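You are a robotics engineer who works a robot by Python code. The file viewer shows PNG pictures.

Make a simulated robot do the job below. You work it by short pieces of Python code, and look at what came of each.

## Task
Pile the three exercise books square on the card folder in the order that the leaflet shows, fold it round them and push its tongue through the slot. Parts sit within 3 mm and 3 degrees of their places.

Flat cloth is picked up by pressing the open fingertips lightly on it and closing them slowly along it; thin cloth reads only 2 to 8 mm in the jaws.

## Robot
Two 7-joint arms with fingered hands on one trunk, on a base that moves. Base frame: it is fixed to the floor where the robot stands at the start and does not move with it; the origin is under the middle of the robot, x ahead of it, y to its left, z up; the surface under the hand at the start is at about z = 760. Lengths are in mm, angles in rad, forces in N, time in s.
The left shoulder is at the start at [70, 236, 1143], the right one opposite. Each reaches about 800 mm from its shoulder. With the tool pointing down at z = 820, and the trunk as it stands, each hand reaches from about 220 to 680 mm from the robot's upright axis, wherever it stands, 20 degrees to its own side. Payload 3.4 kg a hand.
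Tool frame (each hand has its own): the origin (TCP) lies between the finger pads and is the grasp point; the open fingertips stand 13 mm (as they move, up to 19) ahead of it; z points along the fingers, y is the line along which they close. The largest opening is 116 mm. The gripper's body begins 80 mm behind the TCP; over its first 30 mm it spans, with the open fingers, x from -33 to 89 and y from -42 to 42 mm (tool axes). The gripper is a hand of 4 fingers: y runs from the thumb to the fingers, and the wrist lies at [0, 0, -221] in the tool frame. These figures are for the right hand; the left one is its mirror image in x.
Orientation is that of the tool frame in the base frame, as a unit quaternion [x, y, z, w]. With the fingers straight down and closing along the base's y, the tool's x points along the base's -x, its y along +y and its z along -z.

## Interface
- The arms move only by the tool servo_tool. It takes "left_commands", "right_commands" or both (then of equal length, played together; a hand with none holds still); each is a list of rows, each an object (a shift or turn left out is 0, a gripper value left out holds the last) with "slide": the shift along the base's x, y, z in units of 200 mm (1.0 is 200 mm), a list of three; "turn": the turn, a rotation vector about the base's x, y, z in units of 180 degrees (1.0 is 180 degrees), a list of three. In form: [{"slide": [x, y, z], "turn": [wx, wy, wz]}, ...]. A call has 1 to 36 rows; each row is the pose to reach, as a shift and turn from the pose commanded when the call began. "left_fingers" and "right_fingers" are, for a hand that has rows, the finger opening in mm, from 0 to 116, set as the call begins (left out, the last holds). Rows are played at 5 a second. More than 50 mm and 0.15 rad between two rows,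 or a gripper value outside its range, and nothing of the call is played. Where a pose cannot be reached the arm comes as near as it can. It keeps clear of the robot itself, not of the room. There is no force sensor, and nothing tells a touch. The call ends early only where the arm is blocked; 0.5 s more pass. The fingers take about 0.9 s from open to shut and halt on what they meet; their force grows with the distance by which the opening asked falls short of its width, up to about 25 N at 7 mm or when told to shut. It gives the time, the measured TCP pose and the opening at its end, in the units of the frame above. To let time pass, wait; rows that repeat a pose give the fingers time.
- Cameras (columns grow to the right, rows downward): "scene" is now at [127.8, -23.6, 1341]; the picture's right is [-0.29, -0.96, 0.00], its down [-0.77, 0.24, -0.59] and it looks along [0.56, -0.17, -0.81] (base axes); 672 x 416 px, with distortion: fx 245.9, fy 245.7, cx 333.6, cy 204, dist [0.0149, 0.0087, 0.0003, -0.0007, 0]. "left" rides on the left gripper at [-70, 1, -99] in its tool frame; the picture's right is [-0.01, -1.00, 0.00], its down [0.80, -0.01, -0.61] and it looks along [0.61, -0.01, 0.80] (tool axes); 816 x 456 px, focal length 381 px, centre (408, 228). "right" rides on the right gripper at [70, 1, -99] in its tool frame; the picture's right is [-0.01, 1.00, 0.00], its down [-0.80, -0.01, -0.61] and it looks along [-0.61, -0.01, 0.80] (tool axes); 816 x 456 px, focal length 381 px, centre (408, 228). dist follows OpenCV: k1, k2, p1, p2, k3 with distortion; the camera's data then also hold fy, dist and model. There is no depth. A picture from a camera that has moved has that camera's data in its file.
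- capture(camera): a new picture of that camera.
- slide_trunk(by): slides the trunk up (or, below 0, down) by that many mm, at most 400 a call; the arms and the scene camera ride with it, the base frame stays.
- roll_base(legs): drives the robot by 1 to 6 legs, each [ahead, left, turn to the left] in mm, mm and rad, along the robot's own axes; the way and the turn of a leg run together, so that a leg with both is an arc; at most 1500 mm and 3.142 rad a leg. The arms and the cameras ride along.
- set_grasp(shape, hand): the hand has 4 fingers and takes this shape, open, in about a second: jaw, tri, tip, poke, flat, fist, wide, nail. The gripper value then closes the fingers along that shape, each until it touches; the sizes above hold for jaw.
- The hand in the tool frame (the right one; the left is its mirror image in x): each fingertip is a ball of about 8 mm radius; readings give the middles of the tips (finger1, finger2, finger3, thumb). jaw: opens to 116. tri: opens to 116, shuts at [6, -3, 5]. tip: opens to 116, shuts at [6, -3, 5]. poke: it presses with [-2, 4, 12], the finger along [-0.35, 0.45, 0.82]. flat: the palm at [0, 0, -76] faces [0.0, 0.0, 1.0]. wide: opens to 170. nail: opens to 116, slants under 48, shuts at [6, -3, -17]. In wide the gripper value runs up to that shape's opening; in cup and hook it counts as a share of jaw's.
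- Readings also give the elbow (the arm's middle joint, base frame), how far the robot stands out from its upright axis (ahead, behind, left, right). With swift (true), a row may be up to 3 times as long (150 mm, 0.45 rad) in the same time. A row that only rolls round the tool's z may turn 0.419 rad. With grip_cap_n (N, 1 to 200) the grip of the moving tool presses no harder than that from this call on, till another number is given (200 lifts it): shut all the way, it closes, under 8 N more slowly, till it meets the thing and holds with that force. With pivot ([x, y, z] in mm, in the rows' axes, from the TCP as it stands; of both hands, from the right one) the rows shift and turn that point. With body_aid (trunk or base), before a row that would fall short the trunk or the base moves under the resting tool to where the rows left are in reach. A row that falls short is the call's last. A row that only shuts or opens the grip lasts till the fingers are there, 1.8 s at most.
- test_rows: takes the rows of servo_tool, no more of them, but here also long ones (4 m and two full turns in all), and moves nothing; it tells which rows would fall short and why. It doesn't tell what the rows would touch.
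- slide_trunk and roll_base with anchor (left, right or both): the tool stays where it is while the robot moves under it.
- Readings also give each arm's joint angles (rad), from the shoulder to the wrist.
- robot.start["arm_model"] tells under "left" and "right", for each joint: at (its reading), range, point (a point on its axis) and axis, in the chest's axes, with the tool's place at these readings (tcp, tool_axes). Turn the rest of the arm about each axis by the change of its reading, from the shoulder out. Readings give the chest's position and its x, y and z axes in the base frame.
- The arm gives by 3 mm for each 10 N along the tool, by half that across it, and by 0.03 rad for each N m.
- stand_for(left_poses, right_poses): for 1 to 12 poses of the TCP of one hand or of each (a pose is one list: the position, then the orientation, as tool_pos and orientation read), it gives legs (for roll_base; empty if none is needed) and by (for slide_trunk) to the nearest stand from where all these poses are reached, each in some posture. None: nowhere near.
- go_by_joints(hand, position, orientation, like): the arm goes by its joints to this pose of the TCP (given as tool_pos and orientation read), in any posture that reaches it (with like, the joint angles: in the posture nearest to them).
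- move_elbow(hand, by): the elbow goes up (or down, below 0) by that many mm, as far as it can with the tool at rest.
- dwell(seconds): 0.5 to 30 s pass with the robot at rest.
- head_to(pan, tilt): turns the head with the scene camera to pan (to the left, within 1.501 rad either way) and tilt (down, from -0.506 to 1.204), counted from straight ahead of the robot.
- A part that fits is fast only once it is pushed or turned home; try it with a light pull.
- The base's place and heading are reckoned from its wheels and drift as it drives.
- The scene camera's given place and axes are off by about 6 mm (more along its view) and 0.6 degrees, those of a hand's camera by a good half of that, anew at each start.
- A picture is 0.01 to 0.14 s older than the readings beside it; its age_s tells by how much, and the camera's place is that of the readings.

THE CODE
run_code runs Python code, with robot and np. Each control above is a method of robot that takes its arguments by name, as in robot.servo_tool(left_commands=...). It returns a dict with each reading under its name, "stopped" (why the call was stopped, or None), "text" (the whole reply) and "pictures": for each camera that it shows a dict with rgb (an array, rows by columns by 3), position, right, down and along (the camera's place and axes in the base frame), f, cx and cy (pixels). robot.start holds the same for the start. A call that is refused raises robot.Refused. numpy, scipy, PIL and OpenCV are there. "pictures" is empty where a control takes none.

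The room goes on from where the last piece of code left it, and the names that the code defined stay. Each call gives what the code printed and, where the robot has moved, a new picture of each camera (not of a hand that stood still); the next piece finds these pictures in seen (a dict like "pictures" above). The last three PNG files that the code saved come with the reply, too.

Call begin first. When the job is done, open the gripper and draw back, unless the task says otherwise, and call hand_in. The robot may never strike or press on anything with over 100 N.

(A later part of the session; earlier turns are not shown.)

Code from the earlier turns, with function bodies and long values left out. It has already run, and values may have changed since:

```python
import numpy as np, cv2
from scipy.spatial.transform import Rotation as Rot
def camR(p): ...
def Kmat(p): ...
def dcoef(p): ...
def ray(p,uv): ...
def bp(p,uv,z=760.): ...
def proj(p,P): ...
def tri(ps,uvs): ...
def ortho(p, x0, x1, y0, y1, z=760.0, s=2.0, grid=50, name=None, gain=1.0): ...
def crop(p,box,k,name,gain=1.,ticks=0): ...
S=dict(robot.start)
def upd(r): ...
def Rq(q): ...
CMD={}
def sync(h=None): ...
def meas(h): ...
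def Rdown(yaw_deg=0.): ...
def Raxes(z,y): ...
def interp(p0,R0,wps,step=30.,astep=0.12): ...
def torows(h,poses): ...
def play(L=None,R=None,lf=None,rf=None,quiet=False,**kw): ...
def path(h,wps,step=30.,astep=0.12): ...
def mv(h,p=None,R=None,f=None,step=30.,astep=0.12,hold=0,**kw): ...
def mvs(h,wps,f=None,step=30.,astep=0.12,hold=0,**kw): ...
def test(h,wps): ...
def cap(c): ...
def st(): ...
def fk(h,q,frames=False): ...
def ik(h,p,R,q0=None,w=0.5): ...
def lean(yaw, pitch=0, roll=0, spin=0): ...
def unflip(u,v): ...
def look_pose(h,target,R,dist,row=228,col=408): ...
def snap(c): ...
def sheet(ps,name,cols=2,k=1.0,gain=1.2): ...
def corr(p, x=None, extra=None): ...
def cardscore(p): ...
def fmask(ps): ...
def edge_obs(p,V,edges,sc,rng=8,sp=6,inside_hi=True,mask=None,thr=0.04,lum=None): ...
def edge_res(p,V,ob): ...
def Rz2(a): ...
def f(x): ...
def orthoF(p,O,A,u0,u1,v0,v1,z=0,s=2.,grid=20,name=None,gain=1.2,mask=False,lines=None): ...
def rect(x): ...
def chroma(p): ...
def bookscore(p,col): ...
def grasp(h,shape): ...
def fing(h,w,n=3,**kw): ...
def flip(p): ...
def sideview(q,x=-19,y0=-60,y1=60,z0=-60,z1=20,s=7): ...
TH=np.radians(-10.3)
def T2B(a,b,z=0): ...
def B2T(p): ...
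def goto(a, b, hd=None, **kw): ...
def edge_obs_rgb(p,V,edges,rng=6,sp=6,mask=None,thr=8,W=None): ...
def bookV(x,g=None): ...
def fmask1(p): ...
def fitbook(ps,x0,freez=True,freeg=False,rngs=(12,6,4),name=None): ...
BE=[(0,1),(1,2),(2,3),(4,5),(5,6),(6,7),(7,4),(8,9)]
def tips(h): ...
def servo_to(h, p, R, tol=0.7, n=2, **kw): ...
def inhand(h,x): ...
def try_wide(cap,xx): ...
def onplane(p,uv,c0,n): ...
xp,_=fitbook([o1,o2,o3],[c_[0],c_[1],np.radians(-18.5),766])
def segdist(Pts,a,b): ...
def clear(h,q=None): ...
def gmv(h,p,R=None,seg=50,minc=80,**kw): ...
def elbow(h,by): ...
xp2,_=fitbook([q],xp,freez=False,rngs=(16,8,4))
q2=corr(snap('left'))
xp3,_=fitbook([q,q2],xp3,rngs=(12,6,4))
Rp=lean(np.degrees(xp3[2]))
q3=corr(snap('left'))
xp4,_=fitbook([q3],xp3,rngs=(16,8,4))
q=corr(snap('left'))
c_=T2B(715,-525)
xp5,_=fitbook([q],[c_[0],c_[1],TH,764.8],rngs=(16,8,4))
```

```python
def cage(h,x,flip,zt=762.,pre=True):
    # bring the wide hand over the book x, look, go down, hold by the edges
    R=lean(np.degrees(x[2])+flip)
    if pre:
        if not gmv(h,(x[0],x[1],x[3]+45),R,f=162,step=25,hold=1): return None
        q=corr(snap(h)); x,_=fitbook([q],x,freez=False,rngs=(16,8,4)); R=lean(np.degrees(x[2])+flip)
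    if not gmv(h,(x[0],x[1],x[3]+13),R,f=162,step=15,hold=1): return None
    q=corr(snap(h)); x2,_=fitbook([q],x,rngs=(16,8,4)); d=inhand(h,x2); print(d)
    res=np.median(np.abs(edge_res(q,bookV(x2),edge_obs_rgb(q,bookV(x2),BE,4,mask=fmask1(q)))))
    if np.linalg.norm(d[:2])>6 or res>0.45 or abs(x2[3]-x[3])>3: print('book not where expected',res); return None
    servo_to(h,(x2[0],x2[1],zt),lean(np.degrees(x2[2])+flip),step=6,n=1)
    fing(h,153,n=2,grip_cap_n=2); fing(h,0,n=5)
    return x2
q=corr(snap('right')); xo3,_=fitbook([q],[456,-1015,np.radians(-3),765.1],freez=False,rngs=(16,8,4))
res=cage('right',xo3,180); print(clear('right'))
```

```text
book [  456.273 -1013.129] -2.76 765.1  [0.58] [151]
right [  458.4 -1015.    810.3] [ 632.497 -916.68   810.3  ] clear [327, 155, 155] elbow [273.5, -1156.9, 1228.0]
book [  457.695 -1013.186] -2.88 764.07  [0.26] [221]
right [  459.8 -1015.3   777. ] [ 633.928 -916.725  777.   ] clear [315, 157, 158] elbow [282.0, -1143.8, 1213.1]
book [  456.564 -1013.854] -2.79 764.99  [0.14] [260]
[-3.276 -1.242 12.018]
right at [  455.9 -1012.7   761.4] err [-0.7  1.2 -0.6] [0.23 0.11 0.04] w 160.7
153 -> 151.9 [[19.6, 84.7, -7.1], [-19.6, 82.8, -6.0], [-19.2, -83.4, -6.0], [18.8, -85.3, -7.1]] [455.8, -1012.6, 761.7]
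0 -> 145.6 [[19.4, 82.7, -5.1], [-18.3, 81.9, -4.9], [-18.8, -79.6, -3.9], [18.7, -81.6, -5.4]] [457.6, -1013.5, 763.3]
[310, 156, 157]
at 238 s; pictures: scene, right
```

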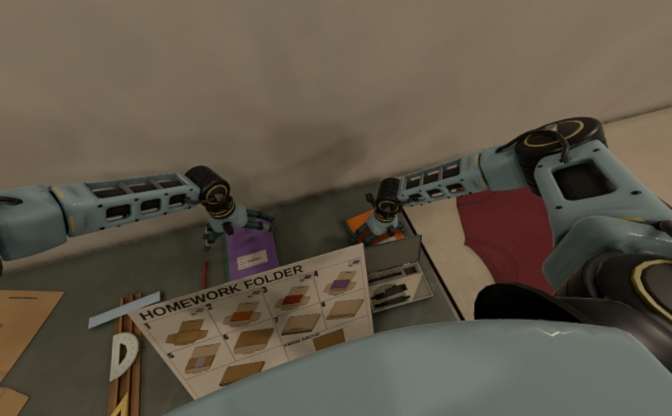

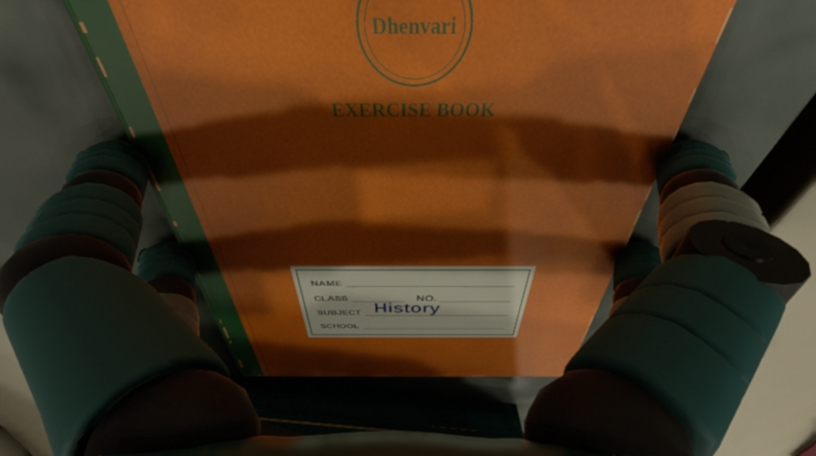

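```python
def book_now(h,flip,z=765.0):
    p,R=meas(h); y=R.apply([0,1,0]); a=np.arctan2(y[1],y[0])-np.pi/2-np.radians(flip)
    q=corr(snap(h)); x,_=fitbook([q],[p[0],p[1],a,z],rngs=(24,12,6,4),freez=False); x,_=fitbook([q],x,rngs=(6,4)); print('in hand',inhand(h,x),'yaw diff',np.degrees(x[2]-a).round(2),'T',B2T([*x[:2],0]),S[h+'_gripper_width']); return x
zc=CMD['right'][0][2]-0.5
gmv('right',T2B(702,-865,zc),lean(170),seg=45,step=8)
x=book_now('right',180)
if np.linalg.norm(inhand('right',x)[:2])<6:
    gmv('right',T2B(700,-865,zc),lean(79.7),seg=45,step=8,astep=0.07)
    x=book_now('right',180)
```

```text
right [ 534.4 -978.4  762.3] [ 700.728 -867.081  762.3  ] clear [263, 166, 191] elbow [329.7, -1092.1, 1182.6]
book [ 533.777 -976.423] -369.28 764.32  [0.14] [270]
book [ 533.693 -976.409] -369.28 764.25  [0.09] [268]
in hand [-1.046 -1.851 -1.94 ] yaw diff 0.59 T [ 699.677 -865.249    0.   ] 146.1
right [ 536.7 -976.7  762.6] [ 702.687 -864.997  762.6  ] clear [262, 163, 189] elbow [328.7, -1092.7, 1178.1]
book [ 536.128 -972.898] -96.15 764.94  [0.11] [274]
book [ 536.148 -972.799] -96.15 764.86  [0.1] [275]
in hand [-3.761  1.186 -2.253] yaw diff 3.5 T [ 701.447 -861.258    0.   ] 146.9
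at 248 s; pictures: scene, right
```

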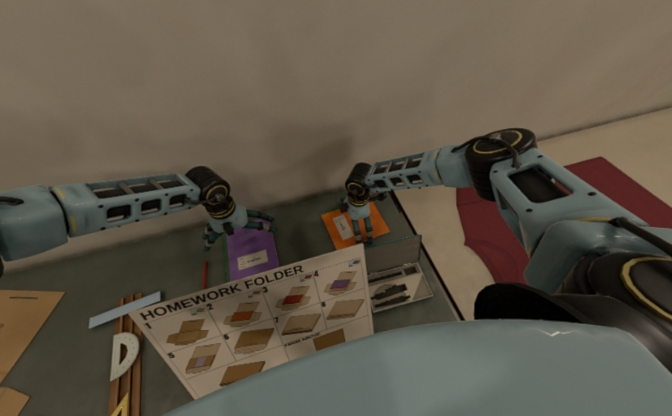

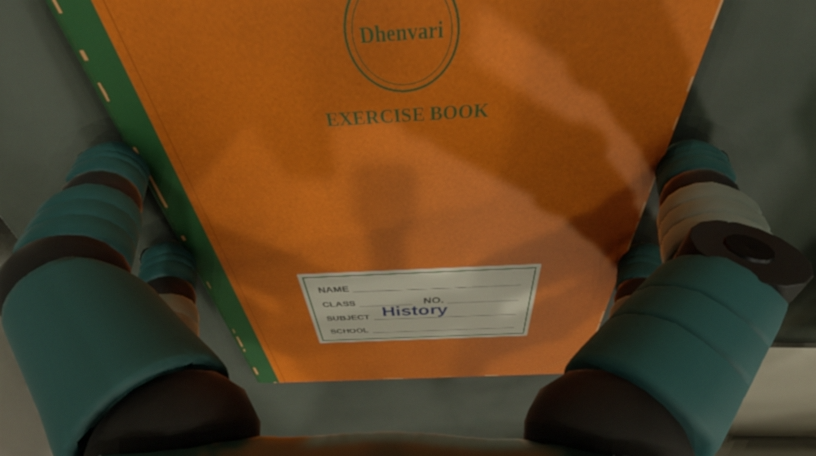

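```python
gmv('right',T2B(705,-778,zc),lean(76.5),seg=45,step=8)
x=book_now('right',180)
fing('right',162,n=3)
gmv('right',T2B(705,-790,860),None,step=20)
grasp('right','jaw'); grasp('left','jaw')
gmv('right',T2B(705,-900,850),lean(79.7),step=30,f=106)
gmv('left',T2B(705,-600,860),lean(79.7),step=30,f=106,astep=0.13)
gmv('left',T2B(705,-645,840),lean(79.7),step=30)
ql=corr(snap('left')); qr=corr(snap('right'))
xb,_=fitbook([ql,qr],x,rngs=(16,8,4)); print(B2T([*xb[:2],0])); st()
```

```text
right [ 554.4 -893.7  763.4] [ 705.261 -780.17   763.4  ] clear [214, 127, 182] elbow [355.0, -1043.7, 1164.7]
book [ 553.696 -891.44 ] -101.07 765.65  [0.18] [275]
book [ 553.672 -891.532] -101.07 765.73  [0.12] [272]
in hand [-1.943  1.204 -2.328] yaw diff 2.42 T [ 704.157 -778.167    0.   ] 146.9
162 -> 161.7 [[18.7, 88.0, -8.9], [-19.5, 87.4, -9.1], [-19.4, -90.1, -10.2], [19.2, -90.2, -10.1]] [554.6, -891.9, 761.8]
right [ 553.2 -904.5  858.9] [ 706.012 -791.011  858.9  ] clear [281, 173, 179] elbow [346.8, -1086.9, 1221.8]
jaw 115.7 [[19.2, 67.3, 4.7], [-19.4, 67.1, 4.1], [-18.3, -66.8, 5.4], [18.9, -67.4, 4.5]] [553.4, -904.6, 858.9]
jaw 116.1 [[-18.7, 66.6, 4.5], [18.4, 66.6, 4.2], [19.1, -66.2, 4.3], [-18.8, -67.3, 5.9]] [612.7, -644.4, 851.3]
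right [  533.4 -1012.4   849.5] [ 705.824 -900.712  849.5  ] clear [316, 208, 206] elbow [302.0, -1136.5, 1227.9]
left [ 587.8 -716.3  860.8] [ 706.404 -599.657  860.8  ] clear [225, 179, 181] elbow [488.9, -472.2, 1239.7]
left [ 578.9 -760.6  841.6] [ 705.568 -644.834  841.6  ] clear [204, 165, 181] elbow [479.0, -518.5, 1217.8]
book [ 554.387 -892.344] -101.19 765.24  [0.17, 0.67] [195, 184]
[ 705.006 -778.838    0.   ]
left_tool_pos [578.9, -760.6, 841.6]
left_orientation [-0.64, 0.768, 0.002, -0.001]
left_gripper_width 104.8
left_joint angles [1.419, 0.075, -2.082, 1.171, -1.506, 1.031, 1.122]
left_elbow [479.0, -518.5, 1217.8]
right_tool_pos [533.4, -1012.7, 849.6]
right_orientation [-0.639, 0.769, 0.002, 0.001]
right_gripper_width 114.2
right_joint angles [1.407, 0.791, -1.977, 1.531, -1.679, 1.04, 0.792]
right_elbow [300.8, -1139.5, 1228.3]
robot x, y, heading [103.4, -682.3, -0.188]
chest position [108.1, -684.0, 1274.5]
trunk travel left (down, up) [-782.0, 158.0]
stands out [556.0, 263.0, 306.0, 487.0]
time 266.7
at 267 s; pictures: scene, right, left
```

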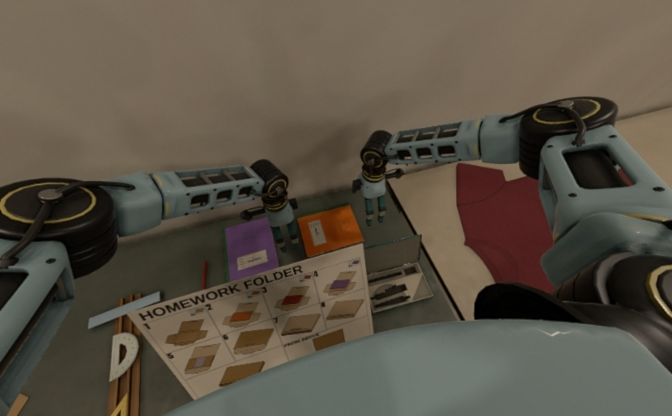

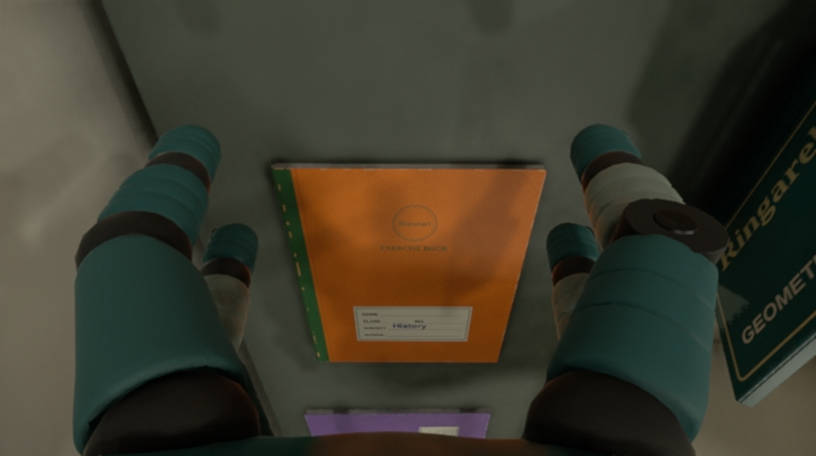

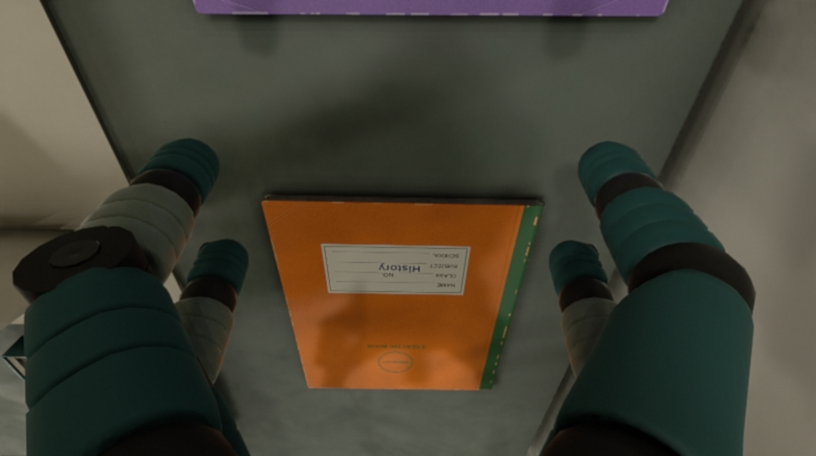

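```python
def pair(c,a,zs,d,tilt=2.):
    # c: xy of middle, a: direction (rad) from left hand to right hand, zs: surface z under the tips, d: distance of the inner tip middles from c
    e=np.array([np.cos(a),np.sin(a),0]); yaw=np.degrees(a)+180; out={}
    for h,sg in (('left',-1),('right',1)):
        R=lean(yaw,pitch=-sg*tilt)     # tilt>0: wrist leans over the book
        ball=np.array([c[0],c[1],zs+8])+sg*d*e
        out[h]=(ball-R.apply([-sg*19,0,5]),R)
    return out
OFF={'left':np.zeros(3),'right':np.zeros(3)}
def both(P,step=20.,astep=0.06,hold=1,quiet=True,**kw):
    n=1
    for h in P: n=max(n,len(interp(*CMD[h],[(P[h][0]+OFF[h],P[h][1])],step,astep)))
    seq={}
    for h in P:
        p0,R0=CMD[h]; p1=P[h][0]+OFF[h]; rv=(P[h][1]*R0.inv()).as_rotvec()
        seq[h]=[(p0+(p1-p0)*i/n,Rot.from_rotvec(rv*i/n)*R0) for i in range(1,n+1)]; seq[h]+=[seq[h][-1]]*hold
    return play(L=seq['left'],R=seq['right'],quiet=quiet,**kw)
def rep(P):
    for h in P:
        p,R=meas(h); print(h,'err',np.round(p-P[h][0],1),np.round(np.degrees((R*P[h][1].inv()).as_rotvec()),1),'w',S[h+'_gripper_width'],'ft',S[h+'_fingertips'],'z',(tips(h)[:,2]).round(1))
def trim(P,gain=1.):
    for h in P: OFF[h]=OFF[h]+gain*(P[h][0]-meas(h)[0])
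ZT=759.6
Pp=pair(xb[:2],xb[2],ZT+30,108)
both(Pp,lf=106,rf=106,grip_cap_n=200,hold=4); rep(Pp); trim(Pp)
Pp=pair(xb[:2],xb[2],ZT+4,106); both(Pp,step=10); rep(Pp); trim(Pp,0.6)
print(clear('left'),clear('right'),OFF)
ql=corr(snap('left')); qr=corr(snap('right'))
for q in (ql,qr): fitbook([q],xb,rngs=(10,6,4))
```

```text
left err [ 2.6 -2.9  0.3] [-0.   0.2 -0.1] w 104.8 ft [[-18.8, 61.8, 4.4], [18.9, 61.2, 4.1], [19.0, -61.8, 5.1], [-18.8, -60.9, 5.2]] z [800.  799.1 797.7 798.8]
right err [ 2.1 -0.9 -1. ] [ 0.2 -0.1  0.1] w 105.6 ft [[18.6, 60.7, 5.1], [-18.5, 61.0, 4.9], [-19.0, -60.9, 4.7], [19.6, -60.2, 3.9]] z [797.8 796.8 797.  799. ]
left err [-0.1  1.9  0. ] [-0.   0.2 -0.1] w 104.8 ft [[-18.8, 61.8, 4.4], [18.9, 61.2, 4.1], [19.0, -61.8, 5.1], [-18.8, -60.9, 5.2]] z [773.7 772.8 771.4 772.5]
right err [-2.5 -2.7  1.7] [ 0.2 -0.1  0.1] w 105.6 ft [[18.6, 60.7, 5.1], [-18.5, 61.0, 4.9], [-19.0, -60.9, 4.7], [19.6, -60.2, 3.9]] z [774.5 773.5 773.7 775.7]
[154, 121, 182] [286, 185, 201] {'left': array([-2.526,  1.715, -0.364]), 'right': array([-0.657,  2.485, -0.084])}
book [ 554.305 -893.761] -100.99 765.38  [0.12] [173]
book [ 555.319 -889.725] -101.11 765.3  [0.11] [128]
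at 272 s; pictures: scene, right, left
```

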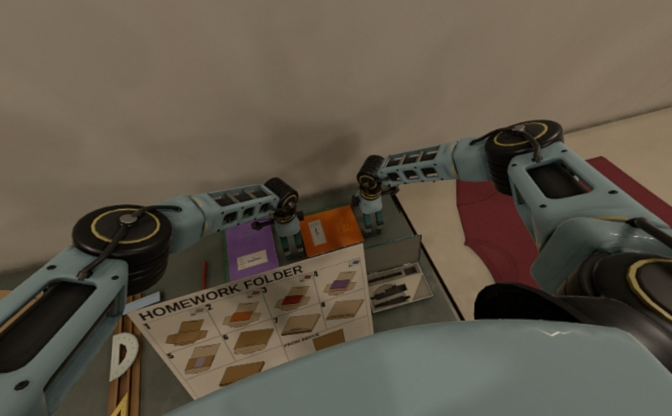

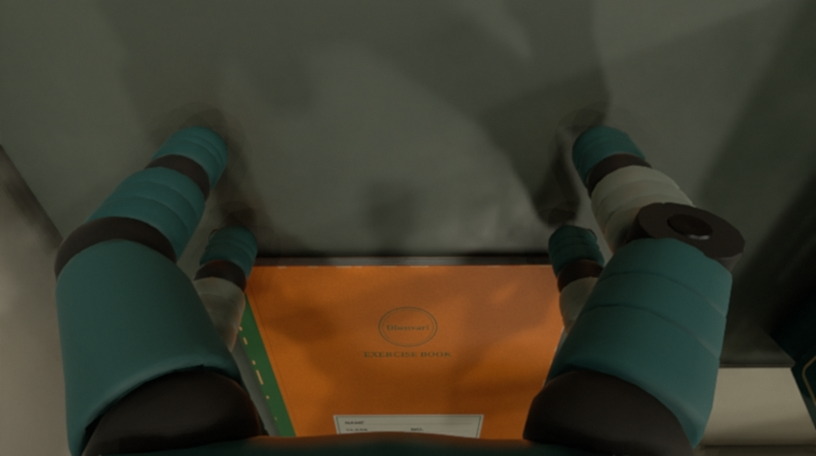

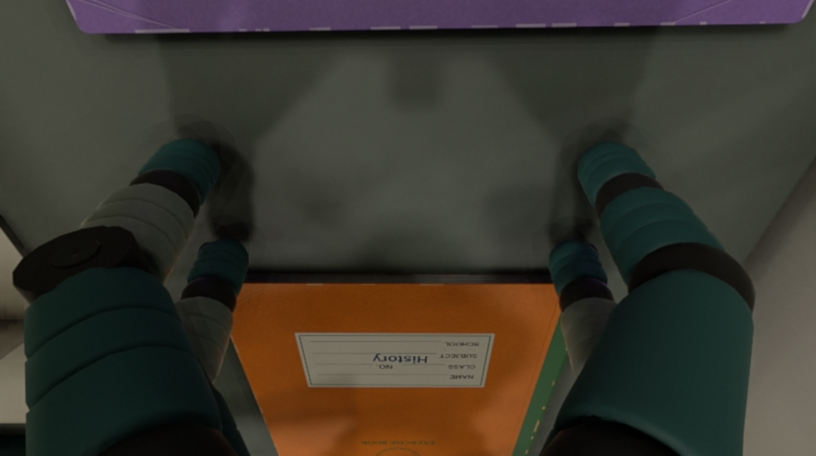

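```python
def relbook(h,x,rngs=(10,6,4)):
    import io,contextlib
    q=corr(snap(h))
    with contextlib.redirect_stdout(io.StringIO()): x2,_=fitbook([q],x,rngs=rngs)
    res=np.median(np.abs(edge_res(q,bookV(x2),edge_obs_rgb(q,bookV(x2),BE,4,mask=fmask1(q)))))
    p,R=meas(h); sg=-1 if h=='left' else 1
    inner=[t for t in np.array(S[h+'_fingertips']) if t[0]*sg<0]
    W=R.apply(inner)+p; loc=(W-[x2[0],x2[1],x2[3]])@Rz2(x2[2])
    print(h,'book',np.round(x2[:2],1),round(np.degrees(x2[2]),1),round(x2[3],1),'res',round(res,2),'| tips rel book top',np.round(loc,1).tolist(),'tool x',[t[0] for t in inner])
    return x2,loc,q
Pp=pair(xb[:2],xb[2],ZT-0.3,104); both(Pp,step=3); rep(Pp)
for h in ('left','right'): relbook(h,xb)
for d in (100.5,98.5,97):
    Pp=pair(xb[:2],xb[2],ZT-0.3,d); both(Pp,step=2); print('d',d)
    for h in ('left','right'): relbook(h,xb)
rep(Pp)
```

```text
left err [-0.   2.2  0.1] [-0.   0.2 -0.1] w 104.8 ft [[-18.8, 61.8, 4.4], [18.9, 61.2, 4.1], [19.0, -61.8, 5.1], [-18.8, -60.9, 5.2]] z [769.5 768.6 767.2 768.3]
right err [-1.2  0.4 -0.1] [ 0.2 -0.1  0.1] w 105.6 ft [[18.6, 60.7, 5.1], [-18.5, 61.0, 4.9], [-19.0, -60.9, 4.7], [19.6, -60.2, 3.9]] z [768.4 767.4 767.6 769.6]
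left book [ 552.6 -893.2] -101.1 765.1 res 0.09 | tips rel book top [[-107.5, -59.9, 3.5], [-107.1, 63.1, 2.1]] tool x [np.float64(18.9), np.float64(19.0)]
right book [ 554.2 -891. ] -101.2 766.4 res 0.06 | tips rel book top [[105.7, -61.9, 1.0], [105.0, 60.0, 1.2]] tool x [np.float64(-18.5), np.float64(-19.0)]
d 100.5
left book [ 555.2 -893.8] -101.0 767.7 res 0.08 | tips rel book top [[-101.6, -62.2, 0.9], [-100.9, 60.8, -0.6]] tool x [np.float64(18.9), np.float64(19.0)]
right book [ 553.8 -891.3] -101.1 766.4 res 0.09 | tips rel book top [[102.7, -60.0, 0.9], [102.2, 61.9, 1.1]] tool x [np.float64(-18.5), np.float64(-19.0)]
d 98.5
left book [ 552.6 -892.3] -101.1 764.7 res 0.11 | tips rel book top [[-98.4, -59.2, 3.7], [-98.0, 63.8, 2.3]] tool x [np.float64(18.9), np.float64(19.0)]
right book [ 554.  -889.6] -101.3 767.6 res 0.08 | tips rel book top [[100.8, -60.5, 1.1], [101.1, 61.2, 0.1]] tool x [np.float64(-19.5), np.float64(-19.0)]
d 97
left book [ 554.4 -891.8] -101.2 765.8 res 0.08 | tips rel book top [[-98.1, -61.2, 2.1], [-97.9, 61.8, 0.6]] tool x [np.float64(18.9), np.float64(19.0)]
right book [ 554.2 -890.7] -101.2 765.2 res 0.09 | tips rel book top [[97.7, -60.0, 3.6], [98.9, 61.9, 3.2]] tool x [np.float64(-19.5), np.float64(-18.1)]
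left err [ 0.1  1.5 -0.6] [-0.   0.2  0. ] w 104.8 ft [[-18.8, 61.8, 4.4], [18.9, 61.2, 4.1], [19.0, -61.8, 5.1], [-18.8, -60.9, 5.2]] z [768.8 767.9 766.5 767.6]
right err [0.3 0.4 0.1] [ 0.2 -0.1  0.1] w 104.1 ft [[18.6, 60.7, 5.1], [-19.5, 60.8, 3.7], [-18.1, -61.1, 4.1], [19.6, -60.2, 3.9]] z [768.6 768.8 768.4 769.8]
at 275 s; pictures: scene, right, left
```

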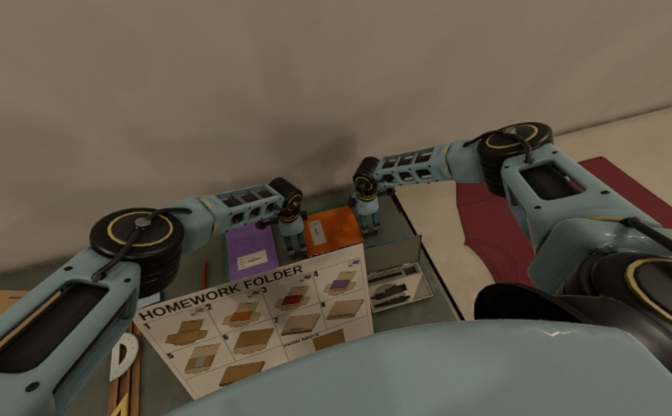

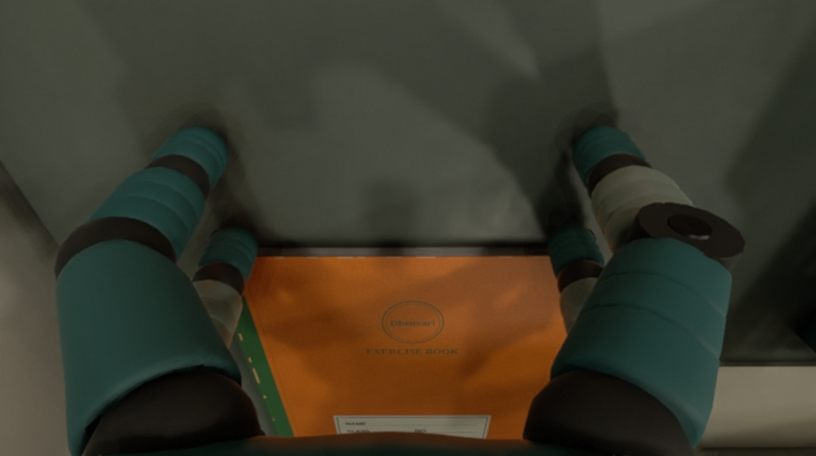

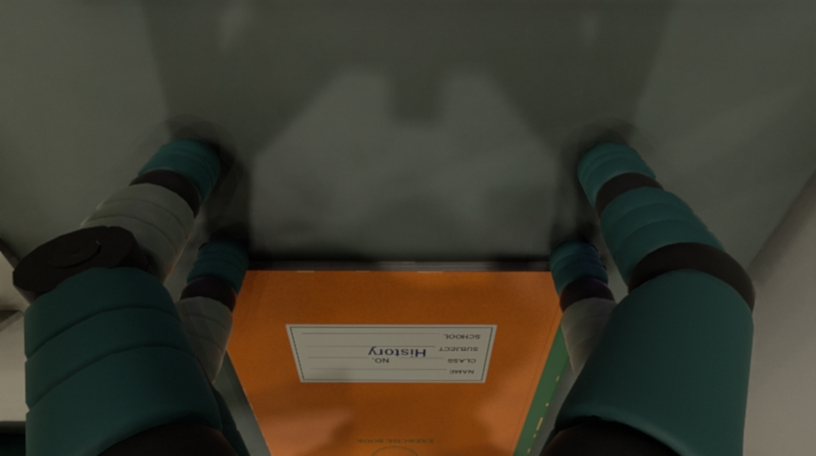

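```python
for d in (95,93):
    Pp=pair(xb[:2],xb[2],ZT-1.0,d); both(Pp,step=2); print('d',d); rep(Pp)
for h in ('left','right'): relbook(h,xb)
for dz in (2,5):
    Pp=pair(xb[:2],xb[2],ZT+dz,93); both(Pp,step=1.5); print('dz',dz)
    for h in ('left','right'): relbook(h,xb+[0,0,0,dz/2])
rep(Pp)
```

```text
d 95
left err [0.2 2.3 1.2] [ 0.   0.1 -0.1] w 106.0 ft [[-18.8, 61.8, 4.4], [18.9, 61.0, 4.8], [19.0, -61.8, 5.1], [-18.8, -60.9, 5.2]] z [769.9 768.2 767.6 768.8]
right err [ 0.3 -2.2 -0.3] [ 0.  -0.   0.1] w 105.5 ft [[18.6, 60.7, 5.1], [-19.2, 61.2, 4.7], [-18.3, -60.8, 5.3], [19.6, -60.2, 3.9]] z [767.5 766.6 766.1 768.8]
d 93
left err [0.4 1.9 0.9] [0.1 0.  0.1] w 104.9 ft [[-18.8, 61.8, 4.4], [19.3, 60.6, 4.4], [18.9, -60.3, 4.0], [-18.8, -60.9, 5.2]] z [769.5 768.1 768.5 768.7]
right err [-0.3 -2.7  2.2] [-0.1 -0.  -0. ] w 105.2 ft [[18.6, 60.7, 5.1], [-19.3, 60.7, 3.8], [-18.3, -60.8, 5.3], [19.6, -60.2, 3.9]] z [770.  769.9 768.6 771.4]
left book [ 555.4 -892.1] -101.1 764.7 res 0.11 | tips rel book top [[-94.2, -61.3, 3.4], [-94.5, 59.6, 3.8]] tool x [np.float64(19.3), np.float64(18.9)]
right book [ 555.8 -891. ] -101.2 765.7 res 0.09 | tips rel book top [[97.0, -61.5, 4.2], [98.0, 60.0, 2.8]] tool x [np.float64(-19.3), np.float64(-18.3)]
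dz 2
left book [ 554.7 -892.1] -101.2 765.6 res 0.11 | tips rel book top [[-95.4, -61.0, 2.9], [-95.1, 60.3, 2.5]] tool x [np.float64(19.3), np.float64(19.8)]
right book [ 555.  -890.6] -101.2 764.7 res 0.07 | tips rel book top [[98.1, -62.2, 4.0], [98.5, 60.0, 4.0]] tool x [np.float64(-18.7), np.float64(-18.3)]
dz 5
left book [ 554.3 -893.1] -101.4 767.0 res 0.17 | tips rel book top [[-95.7, -61.7, 4.7], [-95.2, 60.2, 4.8]] tool x [np.float64(19.0), np.float64(19.8)]
right book [ 552.2 -896.7] -101.9 769.7 res 1.25 | tips rel book top [[92.8, -59.3, 1.1], [91.9, 62.9, 0.9]] tool x [np.float64(-18.7), np.float64(-18.3)]
left err [ 0.3  2.1 -0.7] [ 0.3  0.  -0.1] w 105.2 ft [[-18.8, 61.8, 4.4], [19.0, 61.2, 5.2], [19.8, -60.7, 4.9], [-18.8, -60.9, 5.2]] z [774.  771.7 771.9 773.1]
right err [-1.1 -3.4 -1.6] [-0.3  0.2 -0.1] w 105.8 ft [[18.6, 60.7, 5.1], [-18.7, 61.4, 5.3], [-18.3, -60.8, 5.3], [19.6, -60.2, 3.9]] z [772.5 770.8 770.6 773.5]
at 278 s; pictures: scene, right, left
```

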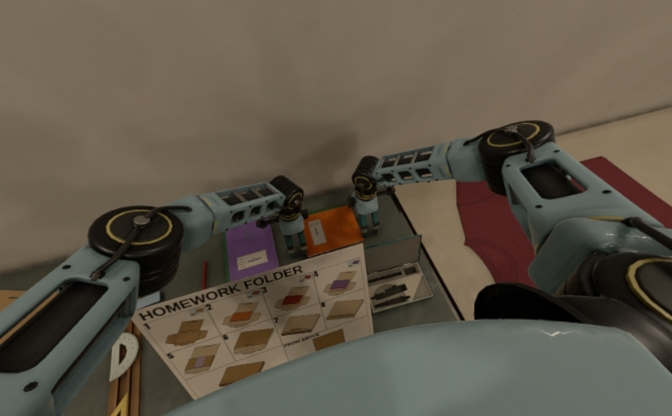

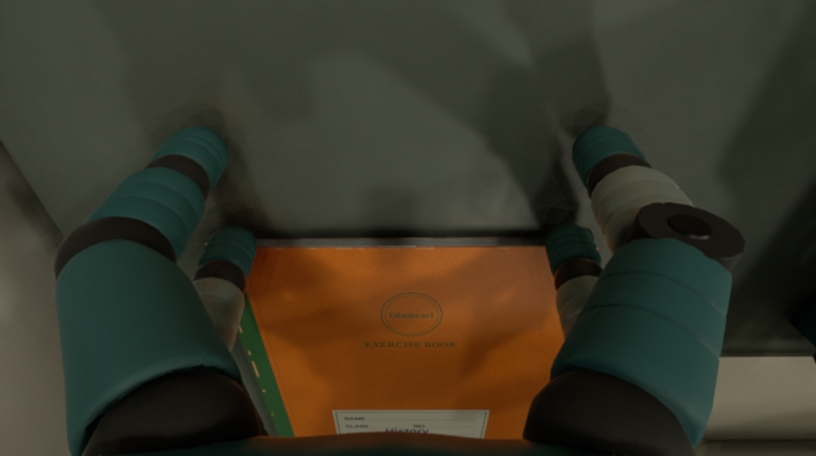

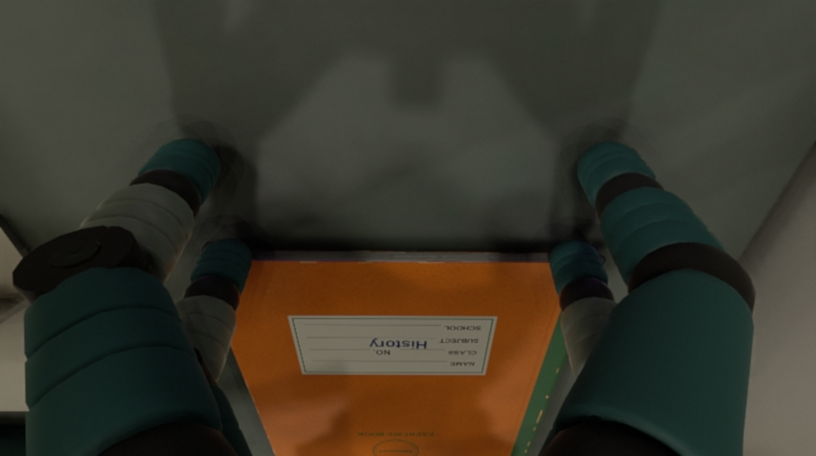

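```python
A0=[snap('left'),snap('right')]
Pp=pair(xb[:2],xb[2],ZT+12,93); both(Pp,step=2); rep(Pp)
A1=[snap('left'),snap('right')]
upd(robot.dwell(seconds=3))
A2=[snap('left'),snap('right')]
def sub(p,box=(180,200,640,440)): return {'rgb':p['rgb'][box[1]:box[3],box[0]:box[2]]}
sheet([sub(p) for p in A0+A1+A2],'a.png',k=1.5,gain=2)
```

```text
left err [-0.6  2.6 -0.2] [ 0.3  0.  -0.1] w 105.2 ft [[-18.8, 61.8, 4.4], [19.6, 61.3, 4.3], [19.8, -60.7, 4.9], [-18.8, -60.9, 5.2]] z [781.5 780.1 779.4 780.6]
right err [-0.3 -1.4 -1. ] [-0.3  0.2 -0.1] w 104.9 ft [[18.6, 60.7, 5.1], [-18.7, 61.4, 5.3], [-18.8, -60.2, 3.8], [19.6, -60.2, 3.9]] z [780.1 778.4 779.6 781.1]
at 283 s; pictures: scene, right, left, a.png
```

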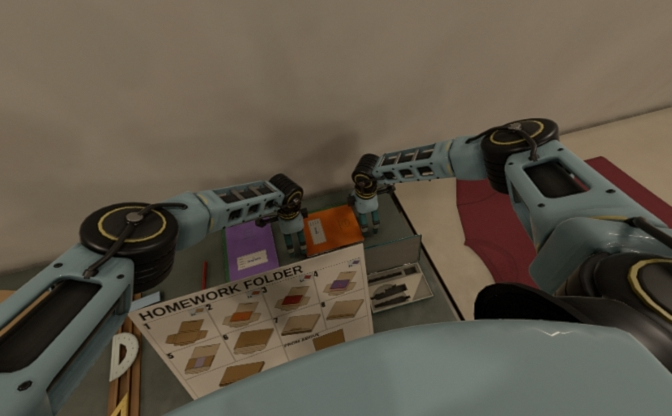

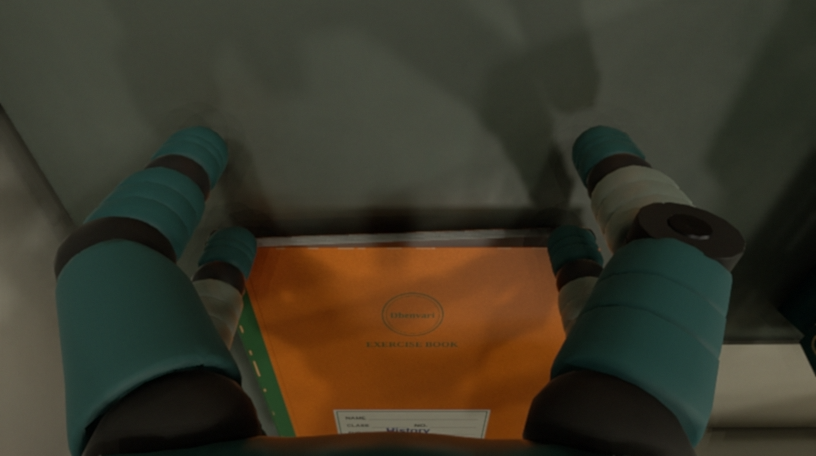

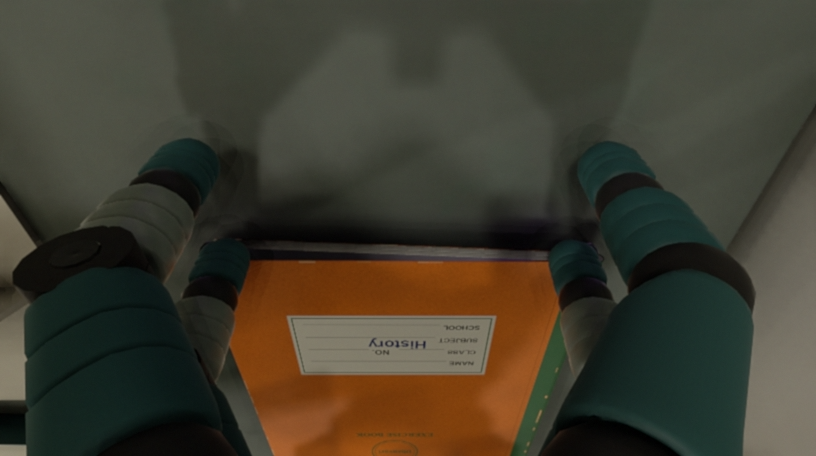

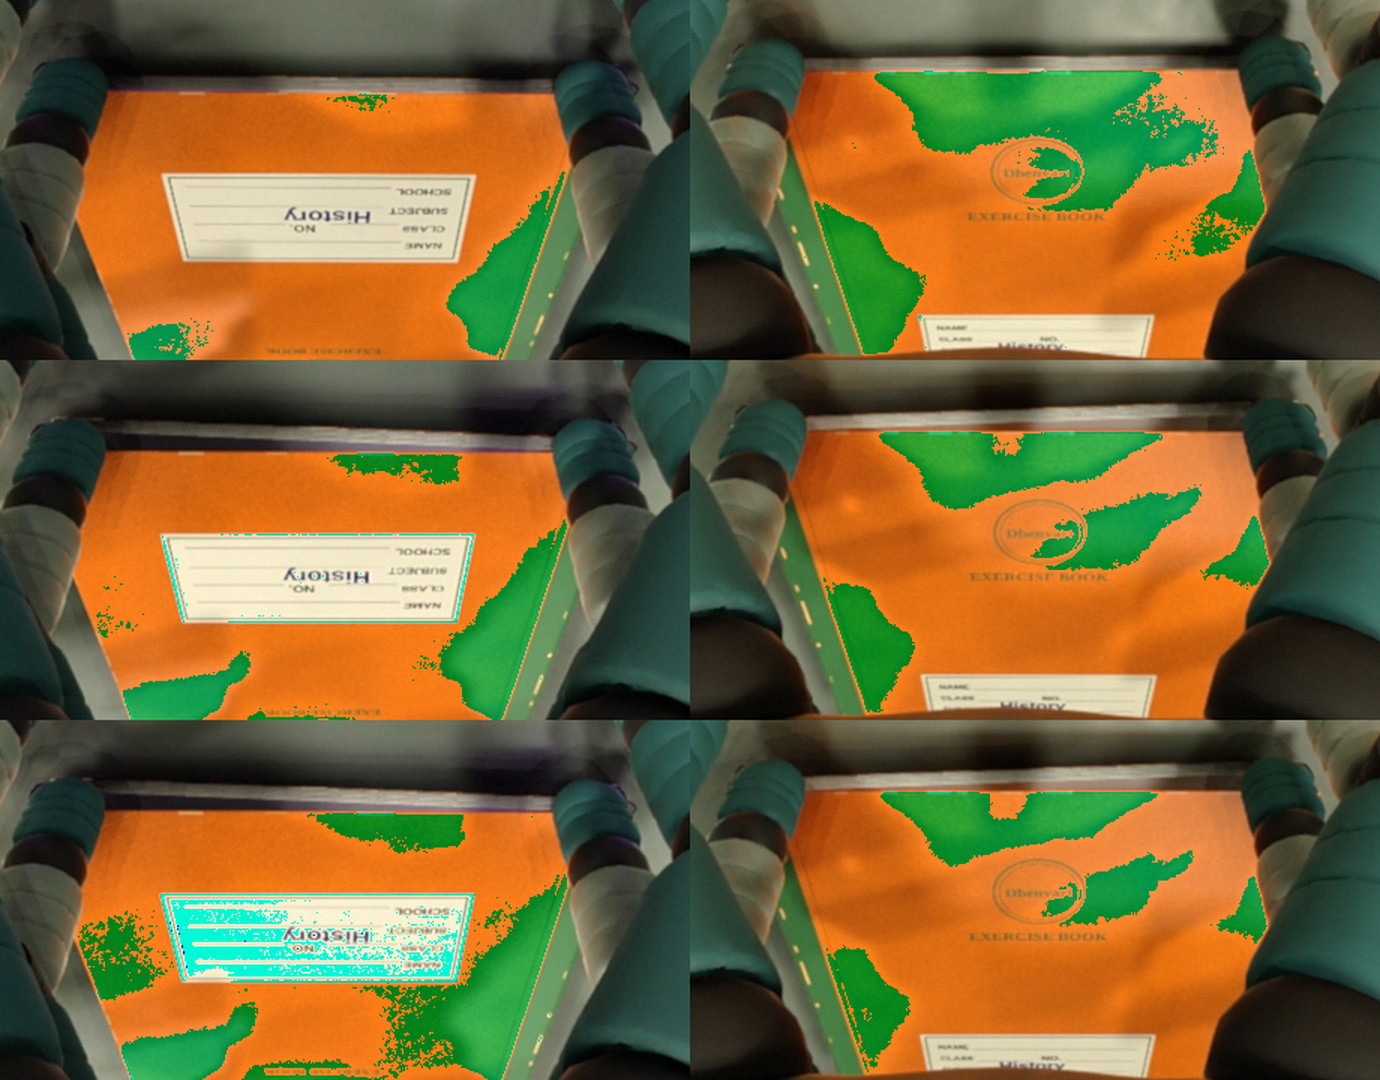

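```python
Pp=pair(xb[:2],xb[2],ZT+26,93); both(Pp,step=2)
A3=[snap('left'),snap('right')]
def sub(p,box=(160,150,660,320),g=0.55): return {'rgb':(255*(p['rgb'][box[1]:box[3],box[0]:box[2]]/255.)**g).astype(np.uint8)}
sheet([sub(p) for p in [A2[0],A3[0],A3[1]]],'a.png',cols=1,k=2.8,gain=1.0)
```

```text
at 285 s; pictures: scene, right, left, a.png
```

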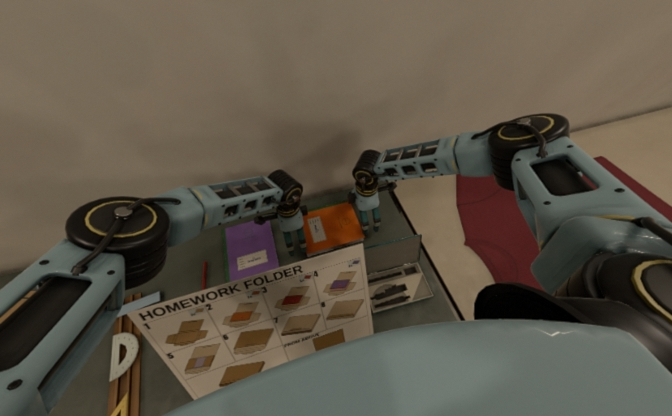

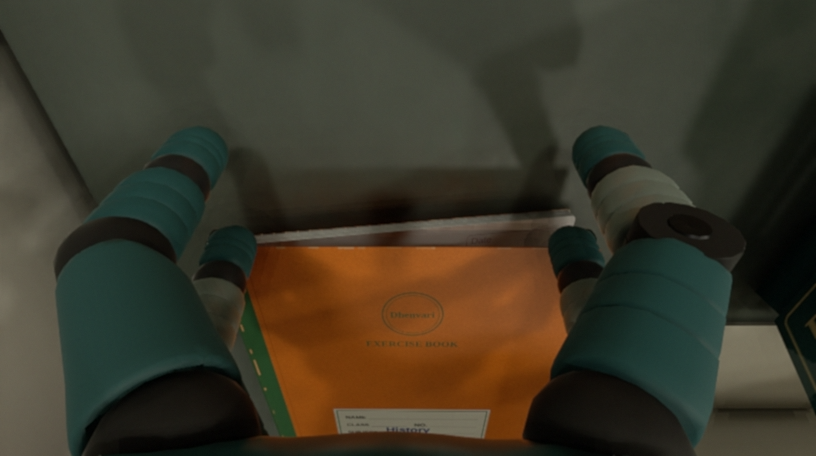

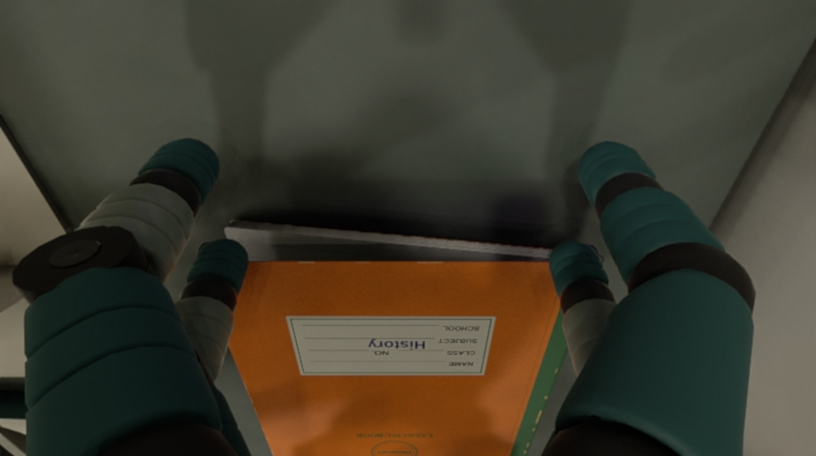

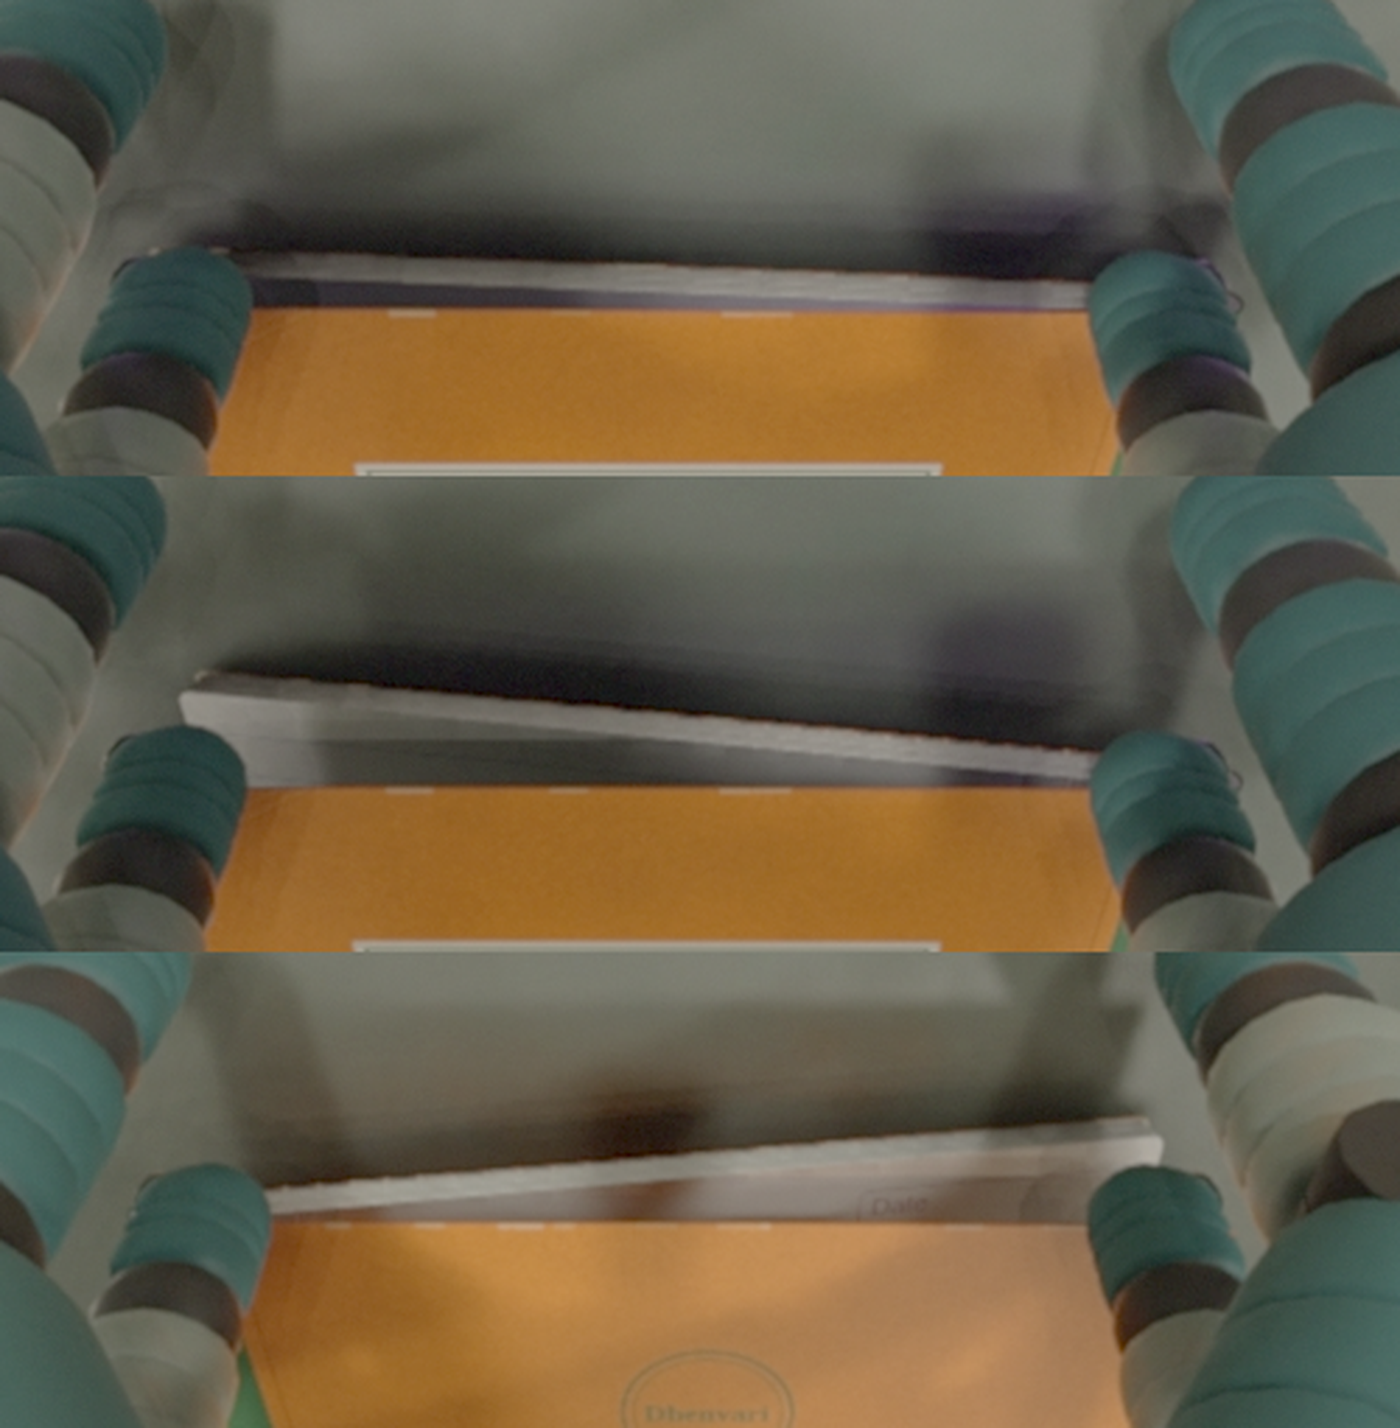

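```python
def pair2(c,a,zs,d,roll=0.,tilt=2.):
    e=np.array([np.cos(a),np.sin(a),0]); yaw=np.degrees(a)+180; out={}
    for h,sg in (('left',-1),('right',1)):
        R0=lean(yaw,pitch=-sg*tilt); R=lean(yaw,pitch=-sg*(tilt-roll))
        off=-sg*5.5*e+[0,0,-3.3]
        ct=np.array([-sg*19,0,5])+R0.inv().apply(off)
        cw=np.array([c[0],c[1],zs+8])+sg*d*e+off
        out[h]=(cw-R.apply(ct),R)
    return out
G=dict(c=xb[:2].copy(),a=xb[2],z=ZT+26,d=93.,roll=0.)
def gseq(wps,step=10.,astep=0.04):
    g=dict(G); seq=[]
    for w in wps:
        g1={**g,**w}; g1['c']=np.array(g1['c'],float)[:2]
        n=max(1,int(np.ceil(np.linalg.norm(np.r_[g1['c']-g['c'],g1['z']-g['z'],g1['d']-g['d']])/w.get('step',step))),int(np.ceil(max(abs(g1['a']-g['a']),np.radians(abs(g1['roll']-g['roll'])))/astep)))
        for i in range(1,n+1):
            t=i/n; k={m:g[m]+(g1[m]-g[m])*t for m in('c','a','z','d','roll')}
            seq.append(pair2(k['c'],k['a'],k['z'],k['d'],k['roll']))
        g={m:g1[m] for m in('c','a','z','d','roll')}
    return seq,g
def gtest(wps):
    seq,g=gseq(wps,60,0.3); out={}
    for h in('left','right'): out[h+'_commands']=torows(h,[(s[h][0]+OFF[h],s[h][1]) for s in seq])
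    return robot.test_rows(**out)['text']
def gmove(wps,step=10.,astep=0.04,hold=1,**kw):
    seq,g=gseq(wps,step,astep); seq+=[seq[-1]]*hold
    r=play(L=[(s['left'][0]+OFF['left'],s['left'][1]) for s in seq],R=[(s['right'][0]+OFF['right'],s['right'][1]) for s in seq],quiet=True,**kw)
    G.update(g); e=np.array([np.cos(g['a']),np.sin(g['a']),0])
    print({k:np.round(v,2) for k,v in g.items()},'give',[round(float((meas(h)[0]-CMD[h][0])@e*sg),1) for h,sg in(('left',-1),('right',1))],'dz',[round(float((meas(h)[0]-CMD[h][0])[2]),1) for h in('left','right')])
    return r
gmove([dict(z=ZT+45)],step=4)
gmove([dict(roll=12)],astep=0.025)
A4=[snap('left'),snap('right')]
gmove([dict(roll=24)],astep=0.025)
A5=[snap('left'),snap('right')]
sheet([sub(p,(160,150,660,400)) for p in A4+A5],'a.png',k=1.5,gain=1.0)
print(clear('left'),clear('right'))
```

```text
{'c': array([ 554.39, -892.34]), 'a': np.float64(-1.77), 'z': np.float64(804.6), 'd': np.float64(93.0), 'roll': np.float64(0.0)} give [1.0, 4.3] dz [0.3, -0.7]
{'c': array([ 554.39, -892.34]), 'a': np.float64(-1.77), 'z': np.float64(804.6), 'd': np.float64(93.0), 'roll': np.int64(12)} give [1.3, 5.4] dz [1.0, 0.6]
{'c': array([ 554.39, -892.34]), 'a': np.float64(-1.77), 'z': np.float64(804.6), 'd': np.float64(93.0), 'roll': np.int64(24)} give [3.0, 5.6] dz [1.0, -1.0]
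[155, 125, 182] [310, 234, 240]
at 292 s; pictures: scene, right, left, a.png
```

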